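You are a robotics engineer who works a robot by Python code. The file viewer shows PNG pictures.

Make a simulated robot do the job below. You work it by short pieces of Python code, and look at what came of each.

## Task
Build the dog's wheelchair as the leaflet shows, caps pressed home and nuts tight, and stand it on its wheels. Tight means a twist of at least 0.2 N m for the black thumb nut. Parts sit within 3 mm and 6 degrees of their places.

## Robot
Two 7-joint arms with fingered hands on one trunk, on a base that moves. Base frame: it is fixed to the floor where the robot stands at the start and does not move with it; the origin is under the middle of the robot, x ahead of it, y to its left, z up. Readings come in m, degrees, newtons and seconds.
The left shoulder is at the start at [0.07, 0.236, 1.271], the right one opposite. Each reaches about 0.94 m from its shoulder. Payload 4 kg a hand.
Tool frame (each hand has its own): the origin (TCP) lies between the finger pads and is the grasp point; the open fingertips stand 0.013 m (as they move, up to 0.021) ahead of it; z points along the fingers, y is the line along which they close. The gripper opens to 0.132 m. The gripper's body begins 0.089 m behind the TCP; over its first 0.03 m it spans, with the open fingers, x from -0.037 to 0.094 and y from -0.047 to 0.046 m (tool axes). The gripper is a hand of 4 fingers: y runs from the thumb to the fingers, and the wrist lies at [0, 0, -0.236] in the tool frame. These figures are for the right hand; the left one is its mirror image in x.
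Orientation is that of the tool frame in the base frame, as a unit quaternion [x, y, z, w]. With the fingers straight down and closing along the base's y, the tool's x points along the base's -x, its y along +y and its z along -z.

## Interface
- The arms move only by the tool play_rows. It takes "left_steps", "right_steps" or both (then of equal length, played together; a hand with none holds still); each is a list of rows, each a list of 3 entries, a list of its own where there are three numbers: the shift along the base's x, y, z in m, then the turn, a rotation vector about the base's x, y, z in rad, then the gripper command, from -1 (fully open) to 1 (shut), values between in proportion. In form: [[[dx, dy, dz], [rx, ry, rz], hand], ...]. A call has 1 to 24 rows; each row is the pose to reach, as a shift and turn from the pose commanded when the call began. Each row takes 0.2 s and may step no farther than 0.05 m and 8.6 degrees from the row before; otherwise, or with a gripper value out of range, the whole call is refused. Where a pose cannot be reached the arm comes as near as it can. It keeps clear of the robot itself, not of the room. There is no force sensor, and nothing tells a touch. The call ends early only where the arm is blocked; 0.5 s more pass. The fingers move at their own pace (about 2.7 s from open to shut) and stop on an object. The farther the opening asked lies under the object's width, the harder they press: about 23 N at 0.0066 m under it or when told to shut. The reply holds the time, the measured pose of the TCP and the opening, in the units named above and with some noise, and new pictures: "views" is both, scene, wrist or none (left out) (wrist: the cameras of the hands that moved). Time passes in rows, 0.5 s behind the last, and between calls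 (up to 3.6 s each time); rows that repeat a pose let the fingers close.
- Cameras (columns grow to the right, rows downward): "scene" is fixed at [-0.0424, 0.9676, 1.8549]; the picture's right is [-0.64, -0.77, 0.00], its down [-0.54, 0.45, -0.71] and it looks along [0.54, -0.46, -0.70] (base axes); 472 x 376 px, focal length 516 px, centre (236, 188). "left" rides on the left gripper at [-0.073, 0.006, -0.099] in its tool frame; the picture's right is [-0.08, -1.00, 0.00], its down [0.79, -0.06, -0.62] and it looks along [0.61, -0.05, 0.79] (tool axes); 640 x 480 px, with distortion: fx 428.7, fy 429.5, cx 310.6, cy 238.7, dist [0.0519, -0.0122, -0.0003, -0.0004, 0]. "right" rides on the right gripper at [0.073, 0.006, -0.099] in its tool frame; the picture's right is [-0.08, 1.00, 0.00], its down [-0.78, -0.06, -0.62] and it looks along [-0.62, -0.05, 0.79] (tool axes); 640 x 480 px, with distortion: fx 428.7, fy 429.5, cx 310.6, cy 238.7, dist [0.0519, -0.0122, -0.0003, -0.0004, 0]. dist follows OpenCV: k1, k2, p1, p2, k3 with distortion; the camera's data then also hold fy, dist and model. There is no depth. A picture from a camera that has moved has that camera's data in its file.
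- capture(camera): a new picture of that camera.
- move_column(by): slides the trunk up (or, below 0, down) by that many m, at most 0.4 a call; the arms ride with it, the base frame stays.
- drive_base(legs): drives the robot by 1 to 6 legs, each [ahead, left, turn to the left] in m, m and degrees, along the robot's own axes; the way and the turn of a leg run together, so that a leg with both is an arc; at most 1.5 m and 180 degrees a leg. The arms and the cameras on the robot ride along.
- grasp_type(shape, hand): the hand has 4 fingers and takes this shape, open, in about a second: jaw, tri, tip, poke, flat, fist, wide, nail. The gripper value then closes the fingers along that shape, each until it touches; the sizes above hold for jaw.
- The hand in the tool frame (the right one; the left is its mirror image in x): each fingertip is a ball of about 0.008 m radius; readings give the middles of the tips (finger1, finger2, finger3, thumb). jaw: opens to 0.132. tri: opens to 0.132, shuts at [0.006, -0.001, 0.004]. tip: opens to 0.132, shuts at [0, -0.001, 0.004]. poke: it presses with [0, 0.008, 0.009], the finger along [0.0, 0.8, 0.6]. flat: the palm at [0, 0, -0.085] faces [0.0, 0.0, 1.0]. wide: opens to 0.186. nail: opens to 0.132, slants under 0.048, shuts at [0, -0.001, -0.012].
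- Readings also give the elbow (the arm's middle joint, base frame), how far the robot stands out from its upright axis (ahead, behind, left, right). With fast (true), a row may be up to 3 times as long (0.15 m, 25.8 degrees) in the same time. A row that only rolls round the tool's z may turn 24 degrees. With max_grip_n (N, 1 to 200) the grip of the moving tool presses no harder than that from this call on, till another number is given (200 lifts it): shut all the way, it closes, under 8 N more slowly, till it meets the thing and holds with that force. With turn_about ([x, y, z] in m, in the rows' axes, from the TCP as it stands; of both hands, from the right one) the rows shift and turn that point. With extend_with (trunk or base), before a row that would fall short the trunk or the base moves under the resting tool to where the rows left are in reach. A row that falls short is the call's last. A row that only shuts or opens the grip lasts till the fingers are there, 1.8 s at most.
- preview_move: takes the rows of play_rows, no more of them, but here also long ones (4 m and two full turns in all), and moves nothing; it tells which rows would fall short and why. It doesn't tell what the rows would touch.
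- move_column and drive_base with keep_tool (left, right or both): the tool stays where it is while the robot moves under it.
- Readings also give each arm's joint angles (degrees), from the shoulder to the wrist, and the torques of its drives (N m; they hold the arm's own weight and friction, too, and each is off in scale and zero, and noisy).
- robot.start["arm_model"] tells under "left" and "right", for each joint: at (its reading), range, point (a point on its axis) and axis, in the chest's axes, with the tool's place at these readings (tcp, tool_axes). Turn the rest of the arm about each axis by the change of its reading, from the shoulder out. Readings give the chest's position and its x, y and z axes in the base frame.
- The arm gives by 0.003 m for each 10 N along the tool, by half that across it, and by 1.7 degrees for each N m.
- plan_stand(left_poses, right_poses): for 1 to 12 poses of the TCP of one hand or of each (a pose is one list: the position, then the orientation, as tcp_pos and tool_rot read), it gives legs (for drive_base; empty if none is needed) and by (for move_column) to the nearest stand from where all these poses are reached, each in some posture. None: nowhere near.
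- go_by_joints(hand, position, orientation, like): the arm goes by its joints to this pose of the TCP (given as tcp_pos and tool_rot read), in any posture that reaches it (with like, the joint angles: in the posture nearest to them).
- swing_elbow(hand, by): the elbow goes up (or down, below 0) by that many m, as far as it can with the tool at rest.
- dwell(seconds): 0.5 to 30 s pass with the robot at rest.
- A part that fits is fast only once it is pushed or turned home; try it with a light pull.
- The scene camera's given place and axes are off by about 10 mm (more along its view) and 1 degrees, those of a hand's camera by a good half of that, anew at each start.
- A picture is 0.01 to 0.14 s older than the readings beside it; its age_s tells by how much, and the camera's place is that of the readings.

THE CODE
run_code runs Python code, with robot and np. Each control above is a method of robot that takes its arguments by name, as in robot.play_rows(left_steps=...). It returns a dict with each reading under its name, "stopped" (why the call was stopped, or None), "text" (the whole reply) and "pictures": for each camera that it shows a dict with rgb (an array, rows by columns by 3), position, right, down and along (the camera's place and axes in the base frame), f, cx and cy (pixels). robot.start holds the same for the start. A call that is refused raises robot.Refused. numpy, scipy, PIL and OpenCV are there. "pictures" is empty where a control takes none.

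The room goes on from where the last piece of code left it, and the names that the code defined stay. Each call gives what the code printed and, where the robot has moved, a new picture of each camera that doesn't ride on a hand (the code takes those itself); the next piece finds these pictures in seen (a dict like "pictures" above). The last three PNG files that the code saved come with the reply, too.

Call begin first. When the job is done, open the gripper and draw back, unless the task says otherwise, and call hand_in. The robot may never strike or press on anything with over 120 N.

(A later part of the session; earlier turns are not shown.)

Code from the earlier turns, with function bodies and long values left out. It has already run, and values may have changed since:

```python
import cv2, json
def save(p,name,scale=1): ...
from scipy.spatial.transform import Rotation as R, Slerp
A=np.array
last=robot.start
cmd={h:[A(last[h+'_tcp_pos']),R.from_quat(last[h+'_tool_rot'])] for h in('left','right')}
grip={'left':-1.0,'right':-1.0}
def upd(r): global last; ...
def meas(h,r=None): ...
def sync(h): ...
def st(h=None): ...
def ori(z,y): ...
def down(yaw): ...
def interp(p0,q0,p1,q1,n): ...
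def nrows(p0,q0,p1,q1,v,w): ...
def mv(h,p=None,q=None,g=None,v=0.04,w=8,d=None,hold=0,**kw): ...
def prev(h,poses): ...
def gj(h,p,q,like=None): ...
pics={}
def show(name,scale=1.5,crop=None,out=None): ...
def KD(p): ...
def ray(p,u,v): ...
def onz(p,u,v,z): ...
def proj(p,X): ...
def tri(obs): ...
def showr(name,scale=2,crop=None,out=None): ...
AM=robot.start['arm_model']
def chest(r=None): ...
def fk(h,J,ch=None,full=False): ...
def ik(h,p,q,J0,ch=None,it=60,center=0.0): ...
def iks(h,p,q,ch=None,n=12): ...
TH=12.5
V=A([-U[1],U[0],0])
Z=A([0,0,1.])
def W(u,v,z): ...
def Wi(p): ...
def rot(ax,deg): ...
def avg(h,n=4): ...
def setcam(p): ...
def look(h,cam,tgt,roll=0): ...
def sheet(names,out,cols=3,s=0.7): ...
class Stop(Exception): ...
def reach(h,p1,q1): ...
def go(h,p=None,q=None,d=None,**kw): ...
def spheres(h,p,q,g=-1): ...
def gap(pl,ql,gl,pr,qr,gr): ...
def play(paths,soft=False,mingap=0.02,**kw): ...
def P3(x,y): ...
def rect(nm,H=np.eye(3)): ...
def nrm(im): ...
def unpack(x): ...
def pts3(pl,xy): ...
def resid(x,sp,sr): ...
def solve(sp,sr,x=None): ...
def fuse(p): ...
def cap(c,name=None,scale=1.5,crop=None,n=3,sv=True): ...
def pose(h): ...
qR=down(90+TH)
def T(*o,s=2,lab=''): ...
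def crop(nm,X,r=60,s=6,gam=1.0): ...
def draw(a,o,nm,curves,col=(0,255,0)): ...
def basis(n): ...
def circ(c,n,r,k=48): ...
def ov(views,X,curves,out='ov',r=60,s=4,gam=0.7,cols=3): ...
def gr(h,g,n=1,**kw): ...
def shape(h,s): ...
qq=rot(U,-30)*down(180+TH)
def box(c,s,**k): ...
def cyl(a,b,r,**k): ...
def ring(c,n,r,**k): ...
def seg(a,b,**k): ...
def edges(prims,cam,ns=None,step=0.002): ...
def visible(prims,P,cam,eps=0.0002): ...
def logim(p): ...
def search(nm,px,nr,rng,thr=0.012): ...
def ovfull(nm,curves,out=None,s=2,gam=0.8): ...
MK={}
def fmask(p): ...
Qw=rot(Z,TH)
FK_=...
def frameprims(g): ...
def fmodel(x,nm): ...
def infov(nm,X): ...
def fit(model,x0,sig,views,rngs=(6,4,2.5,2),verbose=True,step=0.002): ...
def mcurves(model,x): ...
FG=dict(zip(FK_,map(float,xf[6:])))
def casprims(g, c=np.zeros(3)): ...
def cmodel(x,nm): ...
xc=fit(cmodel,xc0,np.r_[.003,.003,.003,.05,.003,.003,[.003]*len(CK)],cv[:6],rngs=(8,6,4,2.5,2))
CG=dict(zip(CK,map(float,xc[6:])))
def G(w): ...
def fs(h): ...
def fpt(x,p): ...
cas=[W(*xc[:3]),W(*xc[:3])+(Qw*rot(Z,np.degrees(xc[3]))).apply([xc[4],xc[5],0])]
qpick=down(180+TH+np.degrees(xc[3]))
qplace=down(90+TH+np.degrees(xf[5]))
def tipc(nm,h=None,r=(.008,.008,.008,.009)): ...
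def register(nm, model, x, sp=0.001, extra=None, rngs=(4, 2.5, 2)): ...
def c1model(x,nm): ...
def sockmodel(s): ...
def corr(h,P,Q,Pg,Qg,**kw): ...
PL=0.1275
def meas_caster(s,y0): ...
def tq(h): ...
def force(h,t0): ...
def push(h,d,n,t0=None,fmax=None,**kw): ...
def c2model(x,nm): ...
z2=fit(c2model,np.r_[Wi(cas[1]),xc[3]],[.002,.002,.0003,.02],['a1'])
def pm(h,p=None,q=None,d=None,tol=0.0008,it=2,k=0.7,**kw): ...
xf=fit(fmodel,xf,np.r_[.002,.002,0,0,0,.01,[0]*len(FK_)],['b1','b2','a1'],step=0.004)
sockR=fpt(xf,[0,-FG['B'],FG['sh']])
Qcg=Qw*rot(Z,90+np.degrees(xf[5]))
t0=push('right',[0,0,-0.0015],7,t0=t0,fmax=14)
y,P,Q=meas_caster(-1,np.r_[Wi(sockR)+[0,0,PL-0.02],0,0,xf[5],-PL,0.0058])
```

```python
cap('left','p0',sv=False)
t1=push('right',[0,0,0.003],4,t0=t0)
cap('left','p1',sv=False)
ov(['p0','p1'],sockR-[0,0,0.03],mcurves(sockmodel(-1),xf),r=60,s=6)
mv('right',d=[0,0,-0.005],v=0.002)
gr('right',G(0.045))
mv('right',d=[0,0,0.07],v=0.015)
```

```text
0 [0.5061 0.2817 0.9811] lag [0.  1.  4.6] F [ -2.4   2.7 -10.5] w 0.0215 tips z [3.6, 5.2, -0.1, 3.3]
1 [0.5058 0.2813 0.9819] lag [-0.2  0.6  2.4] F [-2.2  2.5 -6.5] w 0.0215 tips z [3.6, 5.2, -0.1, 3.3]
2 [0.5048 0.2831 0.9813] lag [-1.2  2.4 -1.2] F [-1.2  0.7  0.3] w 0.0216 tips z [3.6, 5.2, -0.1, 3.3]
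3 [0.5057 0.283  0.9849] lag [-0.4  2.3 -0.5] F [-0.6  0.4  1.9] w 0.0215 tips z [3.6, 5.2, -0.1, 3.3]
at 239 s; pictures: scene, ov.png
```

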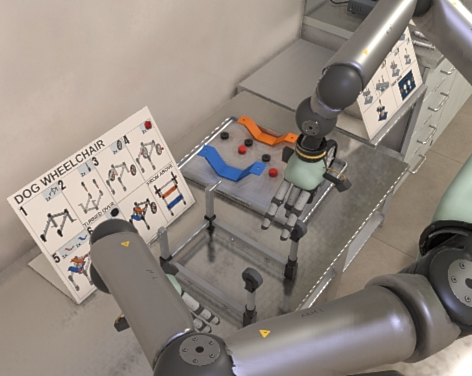

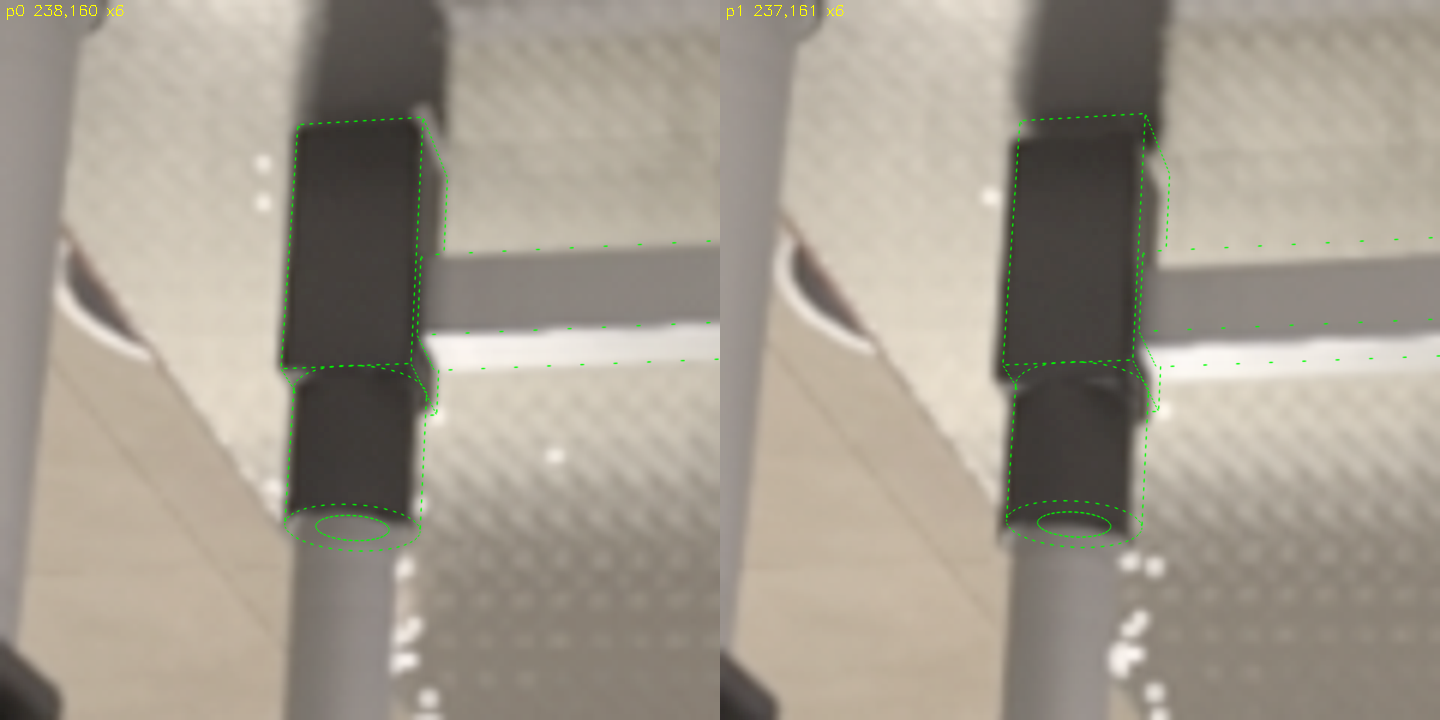

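```python
go('left',W(0.56,0.66,1.05),qq)
fs('right')
go('right',W(0.55,0.12,1.06),qR)
shape('right','jaw')
go('right',W(0.55,-0.06,1.02),rot(V,-8)*qR,hold=2);cap('right','w1',2)
WK=['R','Rs','Ri','t','tt','hr','hl','br']
WG=dict(R=.063,Rs=.059,Ri=.050,t=.018,tt=.010,hr=.012,hl=.02,br=.0045)
def whprims(g,c=np.zeros(3)):
    X=A([1.,0,0]);pr=[cyl(c-X*g['tt']/2,c+X*g['tt']/2,g['R']),cyl(c-X*g['hl']/2,c+X*g['hl']/2,g['hr']),cyl(c-X*g['t']/2*.9,c+X*g['t']/2*.9,g['Rs']-.0005,hide=True)]
    pr[2]=cyl(c-X*.002,c+X*.002,g['Rs'],hide=True)
    for s in(-1,1):
        pr+=[ring(c+s*X*g['t']/2,X,g['Rs']),ring(c+s*X*g['t']/2,X,g['Ri']),ring(c+s*X*g['hl']/2,X,g['br'])]
    return pr
def wmodel(x,nm):
    g=dict(zip(WK,x[6:]));pr=whprims(g)+whprims(g,A([x[4],x[5],0]))
    return pr,W(*x[:3]),Qw*rot(Z,np.degrees(x[3]))
xw0=np.r_[0.628,-0.068,0.868,0.074,0.06,0,[WG[k] for k in WK]]
ovfull('w1',mcurves(wmodel,xw0));ovfull('t3',mcurves(wmodel,xw0))
```

```text
at 245 s; pictures: scene, w1.png, o_w1.png, o_t3.png
```

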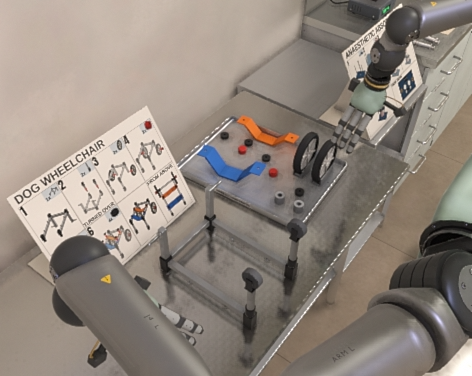

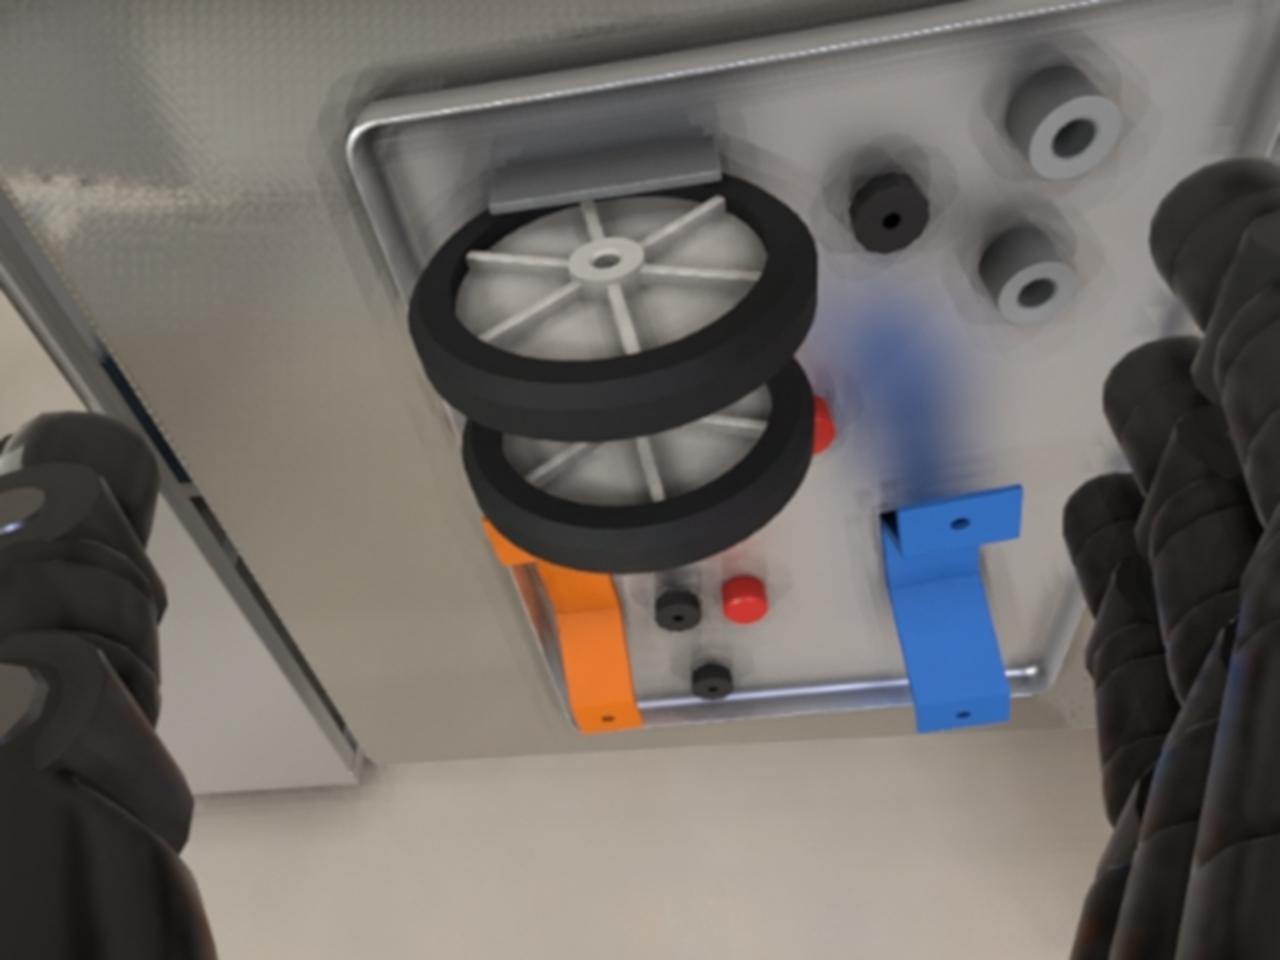

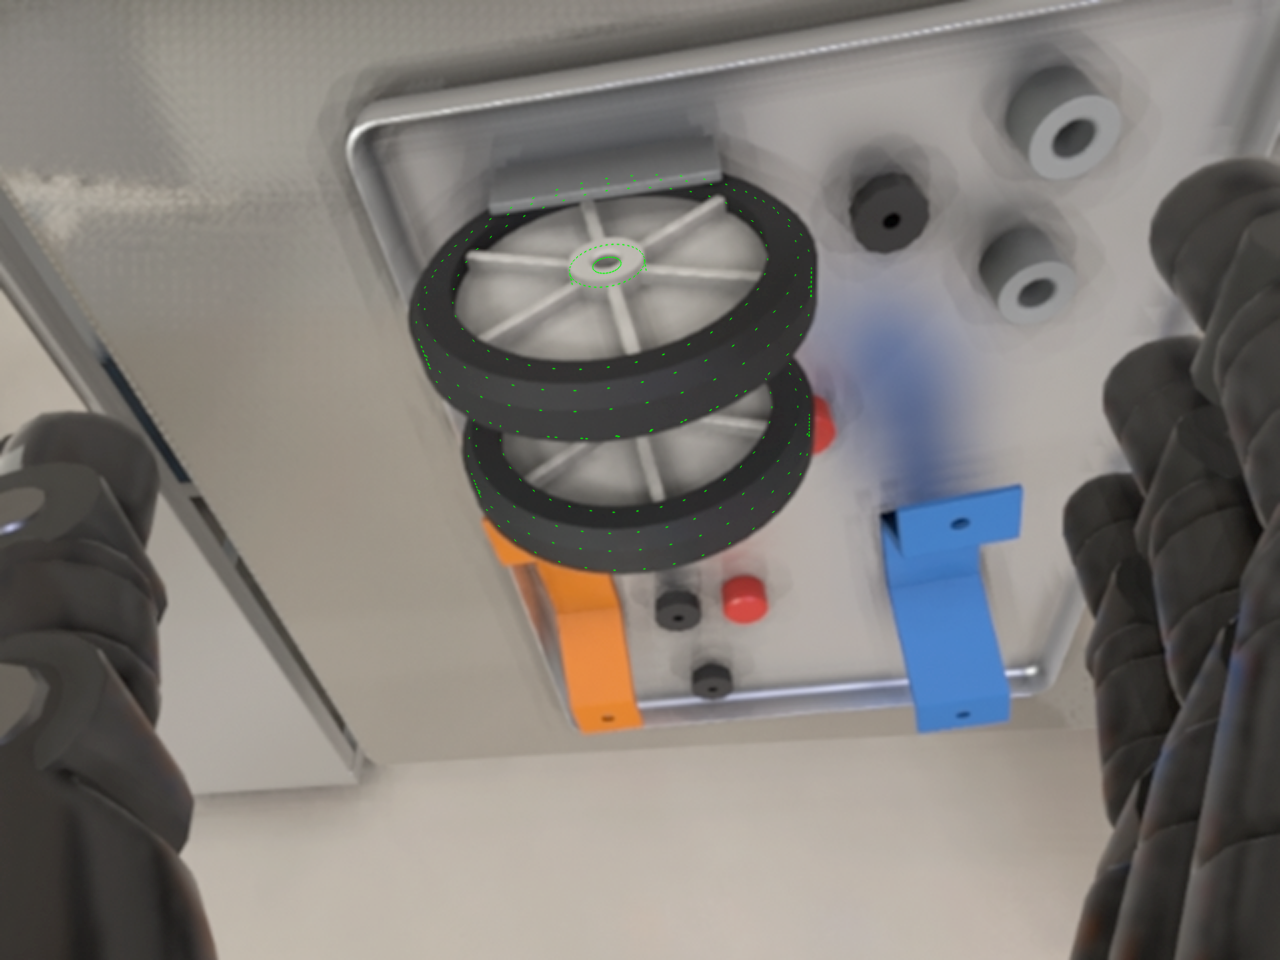

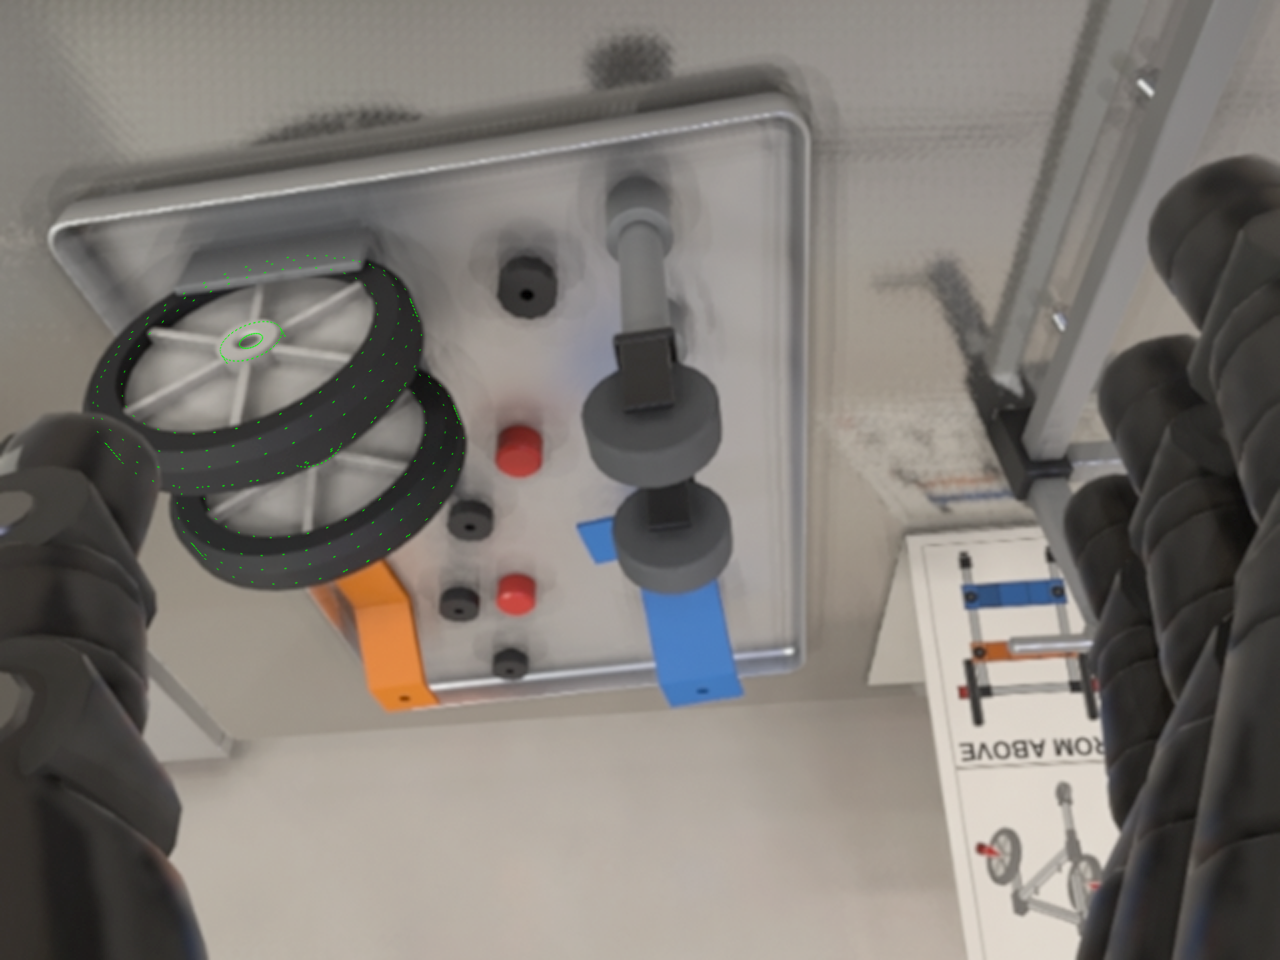

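```python
xw=fit(wmodel,xw0,np.r_[.002,.002,.002,.03,.002,.002,[.002]*len(WK)],['w1','t1','t2','t3','pf_jaw','b1'],rngs=(5,4,2.5,2))
WG=dict(zip(WK,map(float,xw[6:])));print(xw[:6],{k:round(v*1000,1) for k,v in WG.items()})
ov(['w1','t1','t2','b1'],W(0.66,-0.066,0.88),mcurves(wmodel,xw),r=120,s=3,cols=2,gam=0.6)
def chest_at(u,v,z=1.27,hd=TH):
    return W(u,v,z),rot(Z,hd).as_matrix()
print(Wi(chest()[0]))
def margin(h,J):
    lo,hi=A(AM[h]['range']).T;return np.minimum(J-lo,hi-J)
JR=[118,15,-115,95,-62,22,60];JL=[118,15,-115,95,-62,22,40]
def best(h,p,q,ch,J0=None):
    J,e=ik(h,p,q,J0 if J0 is not None else (JR if h=='right' else JL),ch,center=0.5);return 'e %.3f m %3.0f'%(e,margin(h,J).min()),J.round()
for cu,cv_ in[(0.106,0.25),(0.16,0.25),(0.16,0.45),(0.2,0.45)]:
  for vv in(0.23,0.51):
    for tl in(0,30):
        q=rot(V,-tl)*qR;p=W(0.761,vv,0.939)-q.apply([0,0,0.059]);print(cu,cv_,vv,tl,*best('right',p,q,chest_at(cu,cv_)))
```

```text
[('w1', 287, 0.64), ('t1', 395, 0.75), ('t2', 149, 0.86), ('t3', 284, 0.5), ('pf_jaw', 395, 0.56), ('b1', 548, 0.78)]
[ 0.6264 -0.0679  0.8699  0.0757  0.0602 -0.0001] {'R': 64.2, 'Rs': 59.5, 'Ri': 49.5, 't': 21.9, 'tt': 12.7, 'hr': 12.0, 'hl': 21.7, 'br': 3.8}
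[0.1052 0.2524 1.2683]
0.106 0.25 0.23 0 e 0.000 m  11 [ 105.   -8. -126.   46.  -73.   37.   54.]
0.106 0.25 0.23 30 e 0.000 m  11 [ 100.   13. -104.   94.  -73.  -20.   80.]
0.106 0.25 0.51 0 e 0.247 m   1 [ 103.  -22. -146.   20.   -1.   69.  127.]
0.106 0.25 0.51 30 e 0.140 m   1 [ 65. -22. -44.  41. -52. -84.  14.]
0.16 0.25 0.23 0 e 0.000 m  10 [ 107.    3. -115.   68.  -74.   25.   65.]
0.16 0.25 0.23 30 e 0.000 m  11 [ 105.   13. -108.  106.  -73.  -20.   92.]
0.16 0.25 0.51 0 e 0.209 m   1 [ 104.  -22. -146.   23.  -16.   73.  118.]
0.16 0.25 0.51 30 e 0.140 m   1 [ 87. -22. -84.  42. -83. -36.  71.]
0.16 0.45 0.23 0 e 0.000 m   7 [ 109.   29. -115.   82.  -77.   18.   51.]
0.16 0.45 0.23 30 e 0.000 m  10 [ 97.  50. -98. 119. -74. -26.  66.]
0.16 0.45 0.51 0 e 0.000 m  11 [ 107.  -12. -119.   54.  -73.   32.   66.]
0.16 0.45 0.51 30 e 0.000 m  10 [ 105.   -0. -107.   94.  -74.  -17.   94.]
0.2 0.45 0.23 0 e 0.000 m   7 [ 110.   34. -114.   93.  -77.   16.   57.]
0.2 0.45 0.23 30 e 0.000 m   9 [  99.   52. -101.  127.  -75.  -27.   73.]
0.2 0.45 0.51 0 e 0.000 m  11 [ 108.   -6. -114.   69.  -73.   26.   75.]
0.2 0.45 0.51 30 e 0.000 m  10 [ 108.   -1. -109.  102.  -74.  -15.  104.]
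at 245 s; pictures: ov.png
```

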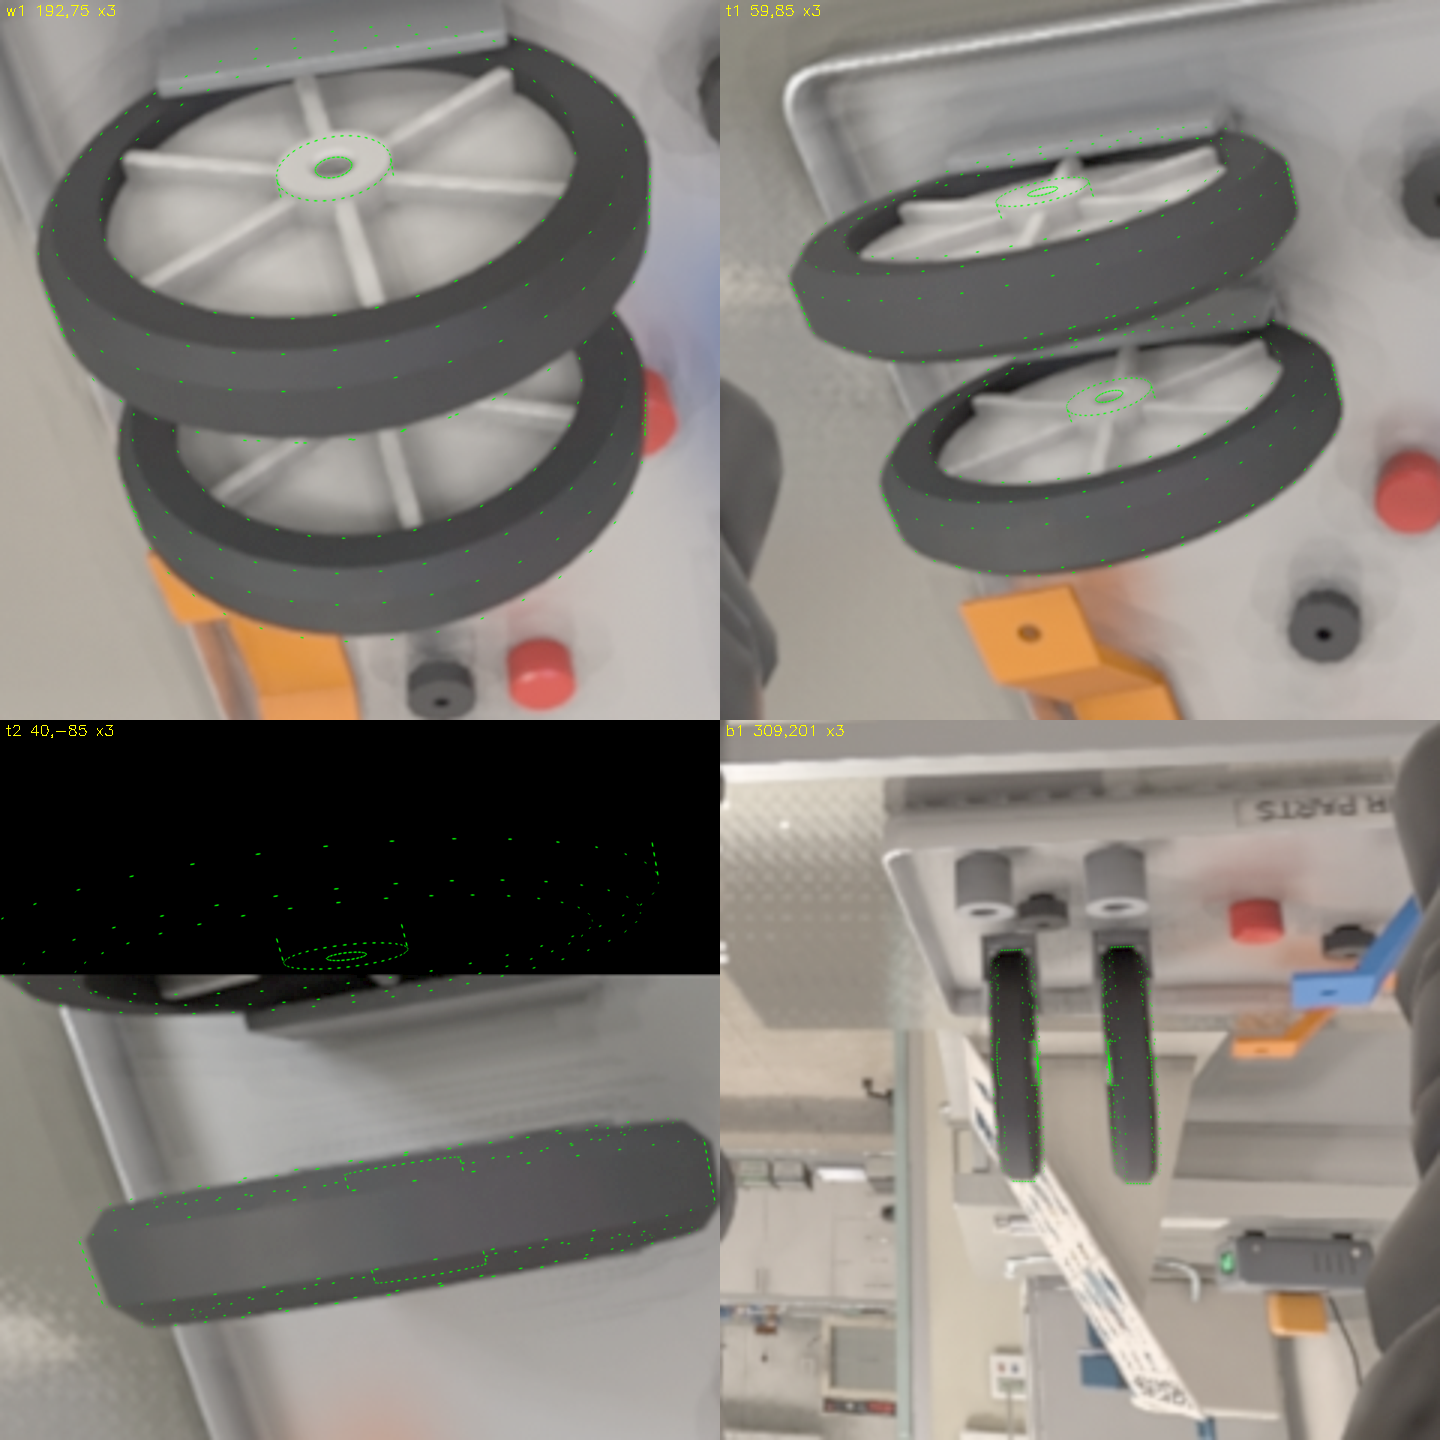

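```python
wh=[W(*xw[:3]),W(*xw[:3])+(Qw*rot(Z,np.degrees(xw[3]))).apply([xw[4],xw[5],0])]
qwp=down(180+TH+np.degrees(xw[3]))
gr('right',G(0.036))
pm('right',wh[0]+[0,0,0.10],qwp)
cap('right','a1',sv=False)
def w1model(x,nm):
    return whprims(WG),W(*x[:3]),R.from_rotvec(W(*x[3:6]))*Qw
z1=fit(w1model,np.r_[Wi(wh[0]),0,0,xw[3]],[.002,.002,.0005,0,.02,.02],['a1']);print(z1,Wi(wh[0]))
ovfull('a1',mcurves(w1model,z1)('a1')+tipc('a1'))
```

```text
right at [ 0.627  -0.0684  0.9705] err [ 0.6 -0.5  0.5] [-0.21 -0.12 -0.13] J [119.4, 47.0, -130.6, 103.1, -68.0, 14.8, -42.4]
[('a1', 155, 0.32)]
[ 0.624  -0.068   0.8699  0.      0.0423  0.0731] [ 0.6264 -0.0679  0.8699]
at 252 s; pictures: scene, o_a1.png
```

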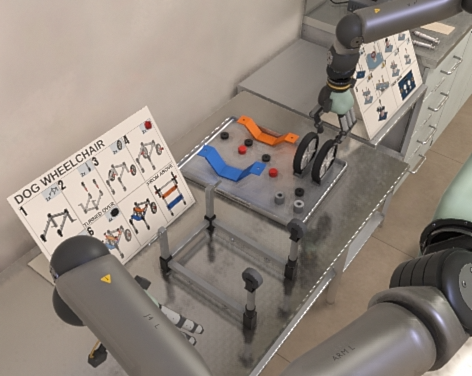

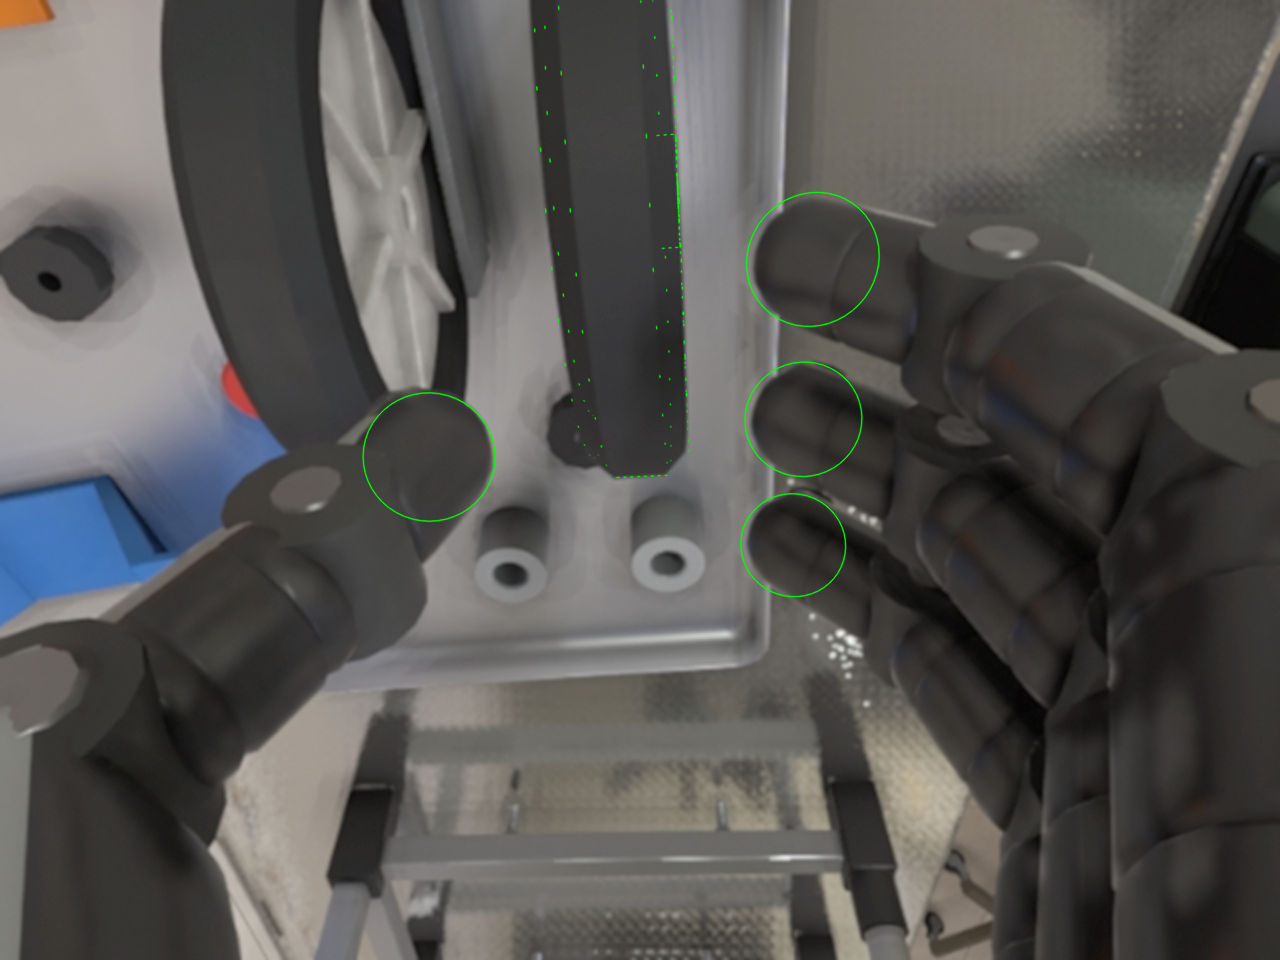

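```python
pm('right',wh[0]+[0,0,0.0578],qwp,v=0.012)
print(gr('right',G(0.024)),A(last['right_fingertips']))
cap('right','a2',sv=False)
print(gr('right',G(0.012)),A(last['right_fingertips']))
cap('right','a3',sv=False);st('right')
mv('right',d=[0,0,0.02],v=0.004);cap('right','a4',sv=False)
mv('right',d=[0,0,0.03],v=0.008);cap('right','a5',sv=False);st('right');print(A(last['right_fingertips']))
sheet(['a2','a3','a4','a5'],'sheet',2,1)
```

```text
right at [ 0.6267 -0.0675  0.928 ] err [0.3 0.3 0.2] [-0.17 -0.05 -0.14] J [112.2, 47.7, -127.7, 101.6, -66.7, 10.1, -43.3]
0.0243 [[ 0.0232  0.02    0.0051]
 [-0.0006  0.0206  0.005 ]
 [-0.0225  0.02    0.0046]
 [ 0.0005 -0.022   0.0035]]
0.0191 [[ 0.023   0.0163  0.0051]
 [ 0.0002  0.0163  0.0049]
 [-0.0231  0.0154  0.0056]
 [ 0.0005 -0.0183  0.0032]]
right t 257.6 p [0.6264 0.0691 0.9271] dp [ 0.1846 -0.204  -0.6416] dr [ 0.09 -0.07 -0.01] w 0.0191 J [112.1, 48.0, -127.7, 101.7, -66.5, 10.1, -43.5]
right t 260.2 p [0.6275 0.0694 0.9758] dp [ 1.2846  0.096  -1.9416] dr [ 0.3  -0.37 -0.17] w 0.0191 J [117.2, 48.9, -125.4, 102.9, -71.8, 13.7, -43.6]
[[ 0.023   0.0163  0.0051]
 [ 0.0002  0.0163  0.0049]
 [-0.0231  0.0154  0.0056]
 [ 0.0005 -0.0183  0.0032]]
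at 260 s; pictures: scene, sheet.png
```

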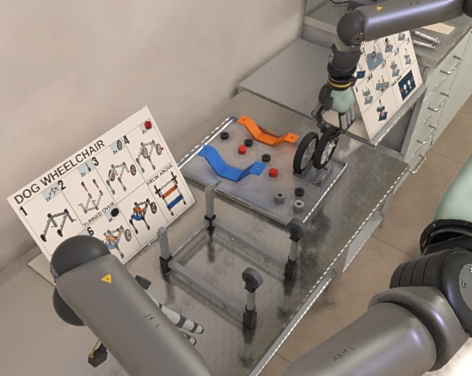

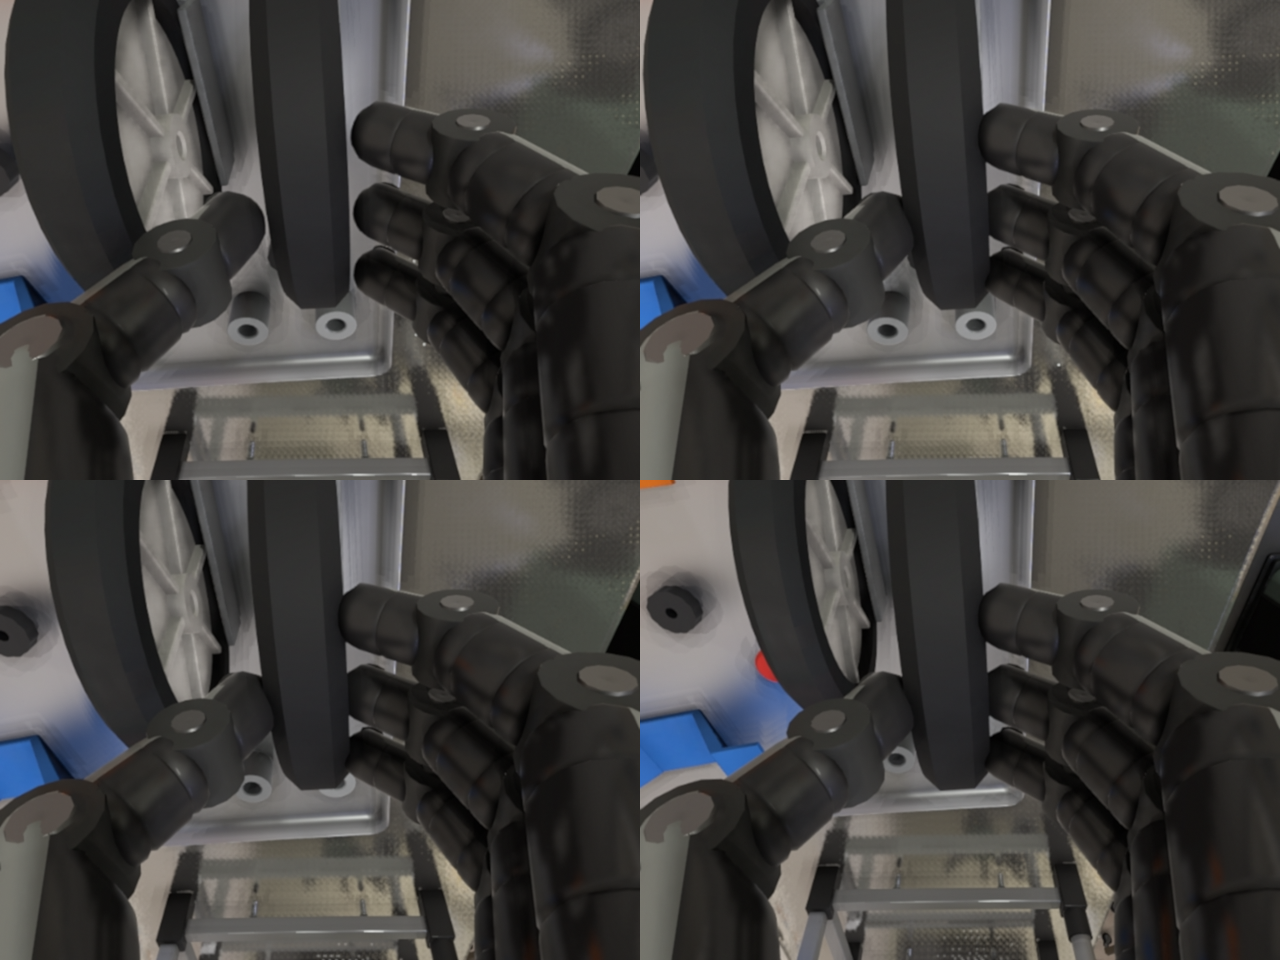

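```python
def sdf(p,X):
    if p['t']=='box':
        d=np.abs(X-p['c'])-p['h'];return np.linalg.norm(np.maximum(d,0),axis=1)+np.minimum(d.max(1),0)
    if p['t']=='cyl':
        n=p['b']-p['a'];L=np.linalg.norm(n);n=n/L;o=X-(p['a']+p['b'])/2;z=o@n;d=np.c_[np.linalg.norm(o-np.outer(z,n),axis=1)-p['r'],np.abs(z)-L/2]
        return np.linalg.norm(np.maximum(d,0),axis=1)+np.minimum(d.max(1),0)
    return np.full(len(X),9.)
shp={'left':'jaw','right':'jaw'}
def hand_sph(h,g,s=None,w=None):
    s=s or last[h+'_shape'];m=1 if h=='right' else -1;o=(0.066*(1-g) if w is None else w)/2+0.008;L=[]
    def chain(pts,r):
        for a,b in zip(pts[:-1],pts[1:]):
            for t in(0,.33,.67):L.append((A(a)*(1-t)+A(b)*t,r))
    k=(o-0.018)/0.056
    for x in(.023,0,-.023):
        spare=(s in('tip','nail') and x!=0) or (s=='tri' and x<0)
        if spare: chain([[m*x,.102,-.012],[m*x,.095,-.037],[m*x,.075,-.062],[m*x,.035,-.105]],.0095)
        else:
            L.append((A([m*x,o,.005]),.008));chain([[m*x,o+.019-.018*k,-.012-.008*k],[m*x,.055+.012*k,-.045],[m*x,.035,-.105]],.0095)
    L.append((A([0,-o-.001,.004]),.009));chain([[0,-o-.012+.012*k,-.018],[0,-.05-.012*k,-.047],[0,-.025,-.10]],.011)
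    for x in(-.015,.015):
        for y in(-.02,.02):L.append((A([x,y,-.115]),.028))
    L+=[(A([0,0,-.15]),.04),(A([0,0,-.185]),.04),(A([0,0,-.236]),.05),(A([m*.08,.006,-.107]),.02),(A([m*.055,.006,-.125]),.015)]
    return A([l[0] for l in L]),A([l[1] for l in L])
ENV={}
ENV['table']=([box([0.75,0.4,0.78],[0.60,1.4,0.043])],np.zeros(3),Qw)
ENV['wall']=([box([1.11,0.4,1.2],[0.1,2,1])],np.zeros(3),Qw)
ENV['leaflet']=([box([0,0,0.155],[0.004,0.42,0.31])],W(0.845,0.453,0.803),Qw*rot([0,1,0],30))
ENV['tray']=([box([0.195,0,0.0],[0.42,0.31,0.04])],W(0.585,0.0,0.802),Qw*rot(Z,4.3))
ENV['blue']=([box([0,0,0],[0.2,0.05,0.062])],W(0.841,0.0886,0.837),Qw*rot(Z,12))
ENV['orange']=([box([0,0,0],[0.2,0.04,0.05])],W(0.85,-0.104,0.83),Qw*rot(Z,7.5))
ENV['wheel2']=(whprims(WG),wh[1],Qw*rot(Z,4.3))
CZ=FG['sh']+0.108
def fullframe(wheels=(),caps=()):
    pr=frameprims(FG)
    for s in(-1,1):
        c=A([0,s*FG['B'],CZ]);g=CG
        pr+=[cyl(c+[0,-g['wt']/2,0],c+[0,g['wt']/2,0],g['wr']),box(c+[0,0,g['fb']+.002],[g['bw'],g['fo'],.004]),cyl(c+[0,0,g['fb']],c+[0,0,g['stz']],g['sr'])]
        for k in(-1,1):pr.append(box(c+[0,k*(g['fo']/2-.0012),(g['fb']+g['ft'])/2],[g['fw'],.0024,g['ft']-g['fb']]))
    for s in wheels:
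        c=A([FG['L'],s*(FG['B']+FG['coll']+.011),FG['axz']]);Y=A([0,1.,0])
        pr+=[cyl(c-Y*WG['tt']/2,c+Y*WG['tt']/2,WG['R']),cyl(c-Y*.011,c+Y*.011,WG['hr']),cyl(c-Y*.0105,c+Y*.0105,WG['Rs']-.0005,hide=True)]
        for k in(-1,1):pr+=[ring(c+k*Y*.011,Y,WG['Rs']),ring(c+k*Y*.011,Y,WG['Ri'])]
    for s in caps:
        c=A([FG['L'],s*(FG['B']+FG['coll']+.022),FG['axz']]);pr.append(cyl(c,c+[0,s*KG['h'],0],KG['r']))
    return pr
WH=[];CP=[]
def ffmodel(x,nm): return fullframe(WH,CP),W(*x[:3]),Qw*R.from_rotvec(x[3:6])
def setframe(): ENV['frame']=ffmodel(xf,None)
setframe()
def clear(h,p,q,g=None,s=None,skip=(),w=None):
    c,r=hand_sph(h,grip[h] if g is None else g,s,w);X=A(p)+q.apply(c);out={}
    for k,(pr,P,Q) in ENV.items():
        if k in skip:continue
        Xl=Q.inv().apply(X-P);out[k]=min((sdf(a,Xl)-r).min() for a in pr)
    return out
def minclear(h,p,q,**k):
    o=clear(h,p,q,**k);n=min(o,key=o.get);return n,round(o[n]*1000,1)
def pathclear(h,p1,q1,**k):
    p0,q0=cmd[h];res_=[minclear(h,a,b,**k) for a,b in interp(p0,q0,p1,q1,nrows(p0,q0,p1,q1,0.01,4))]
    return min(res_,key=lambda t:t[1])
def go(h,p=None,q=None,d=None,cl=8,skip=(),**kw):
    p0,q0=cmd[h];p1=(A(p,float) if p is not None else p0)+(A(d,float) if d is not None else 0);q1=q if q is not None else q0
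    ok,t=reach(h,p1,q1)
    if not ok: raise Stop('NOT IN REACH '+t)
    if cl is not None:
        n,c=pathclear(h,p1,q1,skip=skip)
        if c<cl: raise Stop('too near %s: %.1f mm'%(n,c))
    return mv(h,p1,q1,**kw)
def axle(s,l): return fpt(xf,[FG['L'],s*(FG['B']+l),FG['axz']])
fyaw=np.degrees(xf[5]);AX=rot(Z,fyaw).apply(V)
qw1=rot(AX,-20)*down(90+TH+fyaw)
go('right',d=[0,0,0.10])
go('right',W(0.66,0.12,1.07),down(120+TH),v=0.03,w=6)
cw=axle(-1,FG['axl']+0.011+0.015)
go('right',cw-qw1.apply([0,0,0.0575])+W(0,-0.02,0.05),qw1,v=0.03,w=6)
pm('right',cw-qw1.apply([0,0,0.0575]),qw1,v=0.015,it=1)
p,q=look('left',W(0.62,0.54,1.05),axle(-1,0.046));print(Wi(p),Wi(q.apply([0,0,1])),minclear('left',p,q),gap(p,q,-1,*cmd['right'],grip['right']),reach('left',p,q),pathclear('left',p,q))
```

```text
right at [0.7439 0.2126 0.9938] err [0.7 0.8 0.6] [-0.03 -0.27  0.08] J [109.7, 11.3, -115.6, 87.2, -63.9, 0.6, 75.3]
[0.6685 0.4346 1.0082] [ 0.0165 -0.621  -0.7836] ('frame', np.float64(28.3)) 0.12603001056881302 (True, 'every row is in reach') ('frame', np.float64(28.3))
at 268 s; pictures: scene
```

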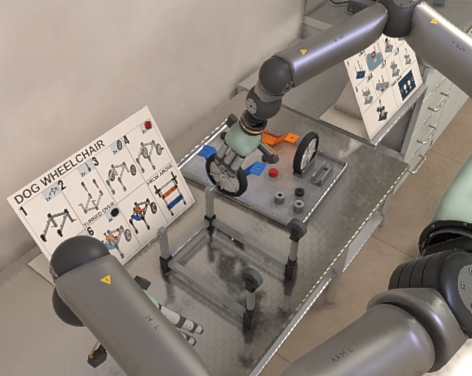

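```python
go('left',p,q,hold=2,v=0.03)
cap('left','b1',2);cap('right','b2',2);st()
```

```text
left t 270.1 p [0.5574 0.5692 1.0096] dp [-1.2065  0.1922  1.4009] dr [-0.13  0.12 -0.19] w 0.1319 J [101.3, 55.3, -107.8, 96.1, -51.5, 32.4, -4.3]
right t 270.1 p [0.6811 0.368  0.994 ] dp [1.4141 0.4376 0.8682] dr [-0.09 -0.3   0.17] w 0.0191 J [109.4, 11.2, -115.8, 87.3, -63.7, 0.2, 75.4]
at 270 s; pictures: scene, b1.png, b2.png
```

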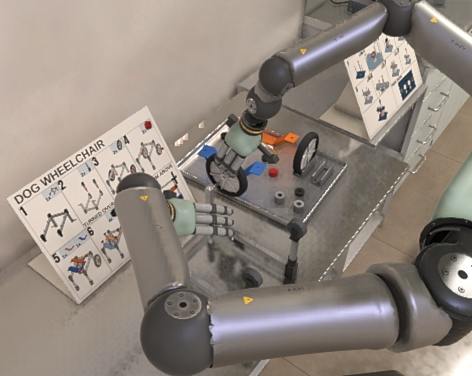

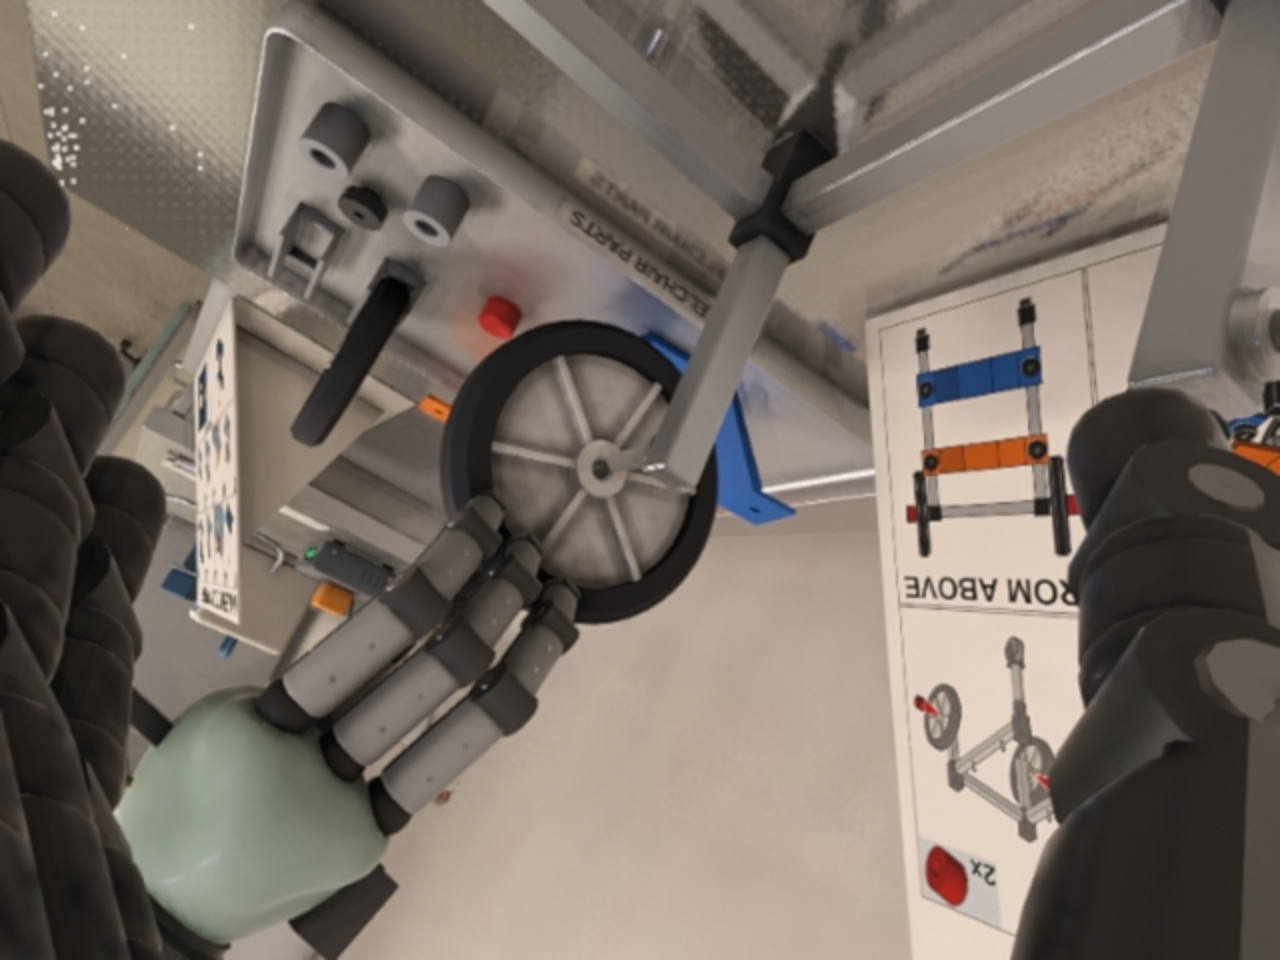

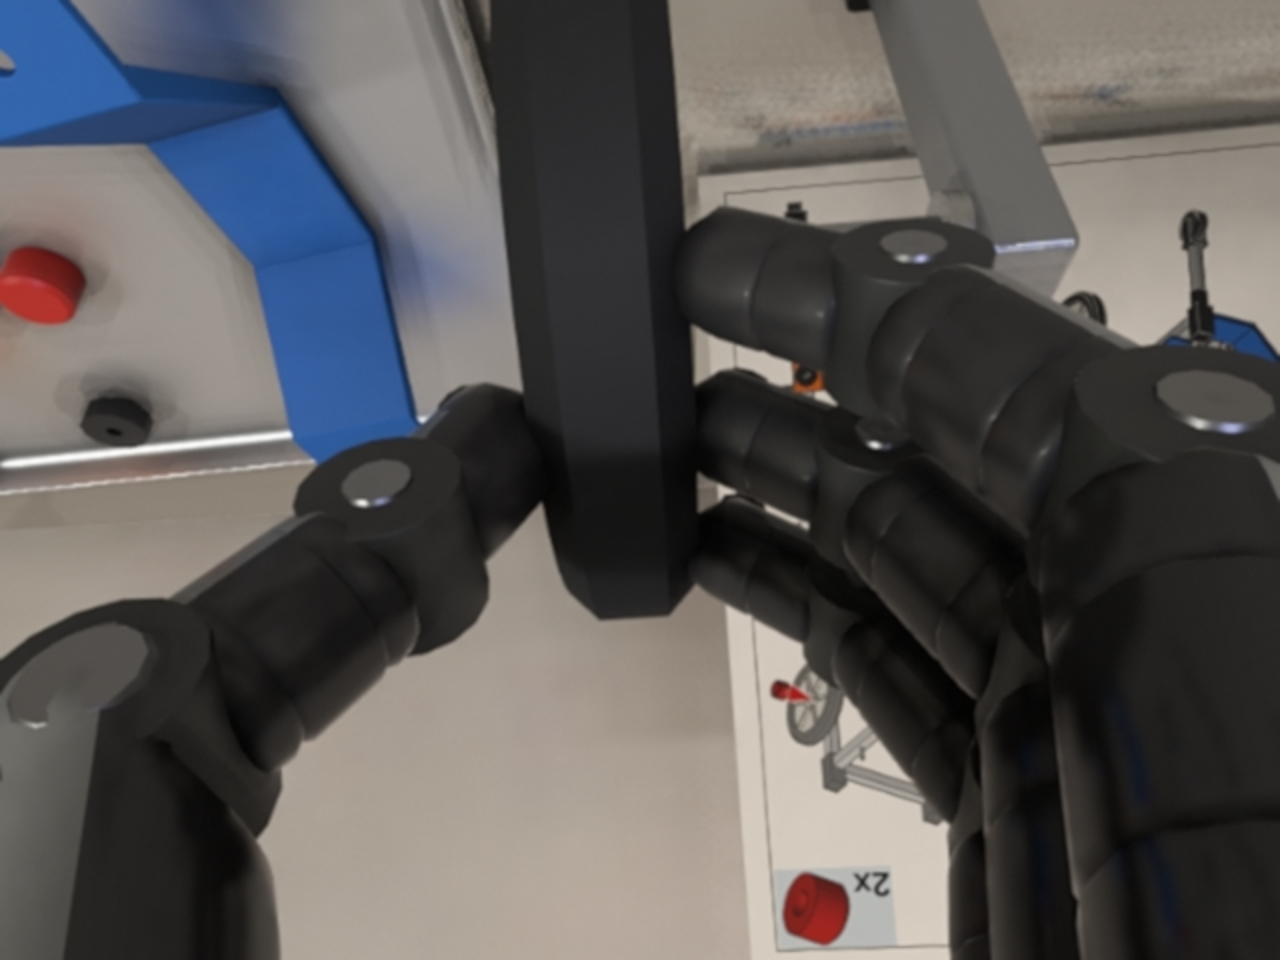

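```python
def handmask(p,grow=0.0015):
    m=np.zeros(p['rgb'].shape[:2],np.uint8)
    for h in('left','right'):
        P,Q,s,w=p['hands'][h];c,r=hand_sph(h,0,s,w);X=P+Q.apply(c)
        for x_,rr in zip(X,r):
            d=x_-p['position'];z=d@p['along']
            if z<0.025 or abs(d@p['right'])>1.3*z or abs(d@p['down'])>1.1*z:continue
            if h==p['cam'] and rr>0.014:continue
            cv2.fillPoly(m,[np.clip(proj(p,circ(x_,d,rr+grow,16)),-2000,2000).round().astype(np.int32)],1)
    m=m>0
    if p['cam']!='scene' and p['tips'][1][1]>0.065 and p['hands'][p['cam']][2]=='jaw': m|=MK[p['cam']]
    return m
def hands_now(): return {h:(*meas(h),last[h+'_shape'],last[h+'_gripper_width']) for h in('left','right')}
_cap=cap
def cap(c,name=None,*a,**k):
    p=_cap(c,name,*a,**k)
    if name:
        p['hands']=hands_now();p['mask']=handmask(p)
    return p
for n in('b1','b2'):pics[n]['hands']=hands_now();pics[n]['mask']=handmask(pics[n])
def postmodel(s,occ=None):
    def m(x,nm):
        pr,P,Q=fmodel(x,nm);k=0 if s<0 else 10
        return [pr[k+1],pr[k+2],pr[k+5],dict(pr[k+6],hide=True),dict(pr[k+7],hide=True),pr[20]],P,Q
    return m
def whmodel(x,nm):
    # wheel with its axis along the frame's y; the post hides part of it
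    P=W(*x[:3]);Q=R.from_rotvec(W(*x[3:6]))*Qw*rot(Z,90+fyaw)
    pr=whprims(WG);_,Pf,Qf=fmodel(xf,None)
    for s in(-1,1):
        a,b=[Q.inv().apply(Pf+Qf.apply([FG['L'],s*FG['B'],z])-P) for z in(0.04,FG['posth'])];pr.append(cyl(a,b,.011,hide=True))
        a,b=[Q.inv().apply(axle(s,l)-P) for l in(0,FG['axl'])];pr.append(cyl(a,b,.005,hide=True))
    return pr,P,Q
def meas_wheel(s,y0,new=True):
    if new: cap('left','b1',sv=False);cap('right','b2',sv=False)
    for n in('b1','b2'):register(n,postmodel(s),xf,sp=0.0007)
    y=fit(whmodel,y0,[.002]*3+[.02,0,.02],['b1','b2'],rngs=(6,4,2.5,2))
    _,P,Q=whmodel(y,None);ax=Q.apply([1,0,0]);face=P-s*ax*0.011
    e=rot(Z,-fyaw).apply(Wi(face-axle(s,FG['axl'])));print('hub face - axle tip',(e*1000).round(2),'rot',np.degrees(y[3:6]).round(2),'sd',(fit.sd*1000).round(2))
    ov(['b1','b2'],face,lambda n:mcurves(whmodel,y)(n)+mcurves(fmodel,xf)(n),r=95,s=4)
    ov(['b1'],face,lambda n:mcurves(whmodel,y)(n)+mcurves(fmodel,xf)(n),r=30,s=12,out='ov2',gam=1)
    return y,P,Q
y,P,Q=meas_wheel(-1,np.r_[Wi(cw),0,0,0],False)
ov(['b1'],P+AX*.011,[],r=30,s=12,out='ov3',gam=1)
```

```text
reg b1 [-0.7 -0.6  0.2]
reg b2 [-0.3 -0.   0.2]
[('b1', 150, 0.26), ('b2', 69, 0.54)]
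hub face - axle tip [  1.72 -14.33   0.25] rot [-0.13  0.    0.2 ] sd [0.18 0.15 0.19 3.38 0.   2.59]
at 270 s; pictures: ov.png, ov2.png, ov3.png
```

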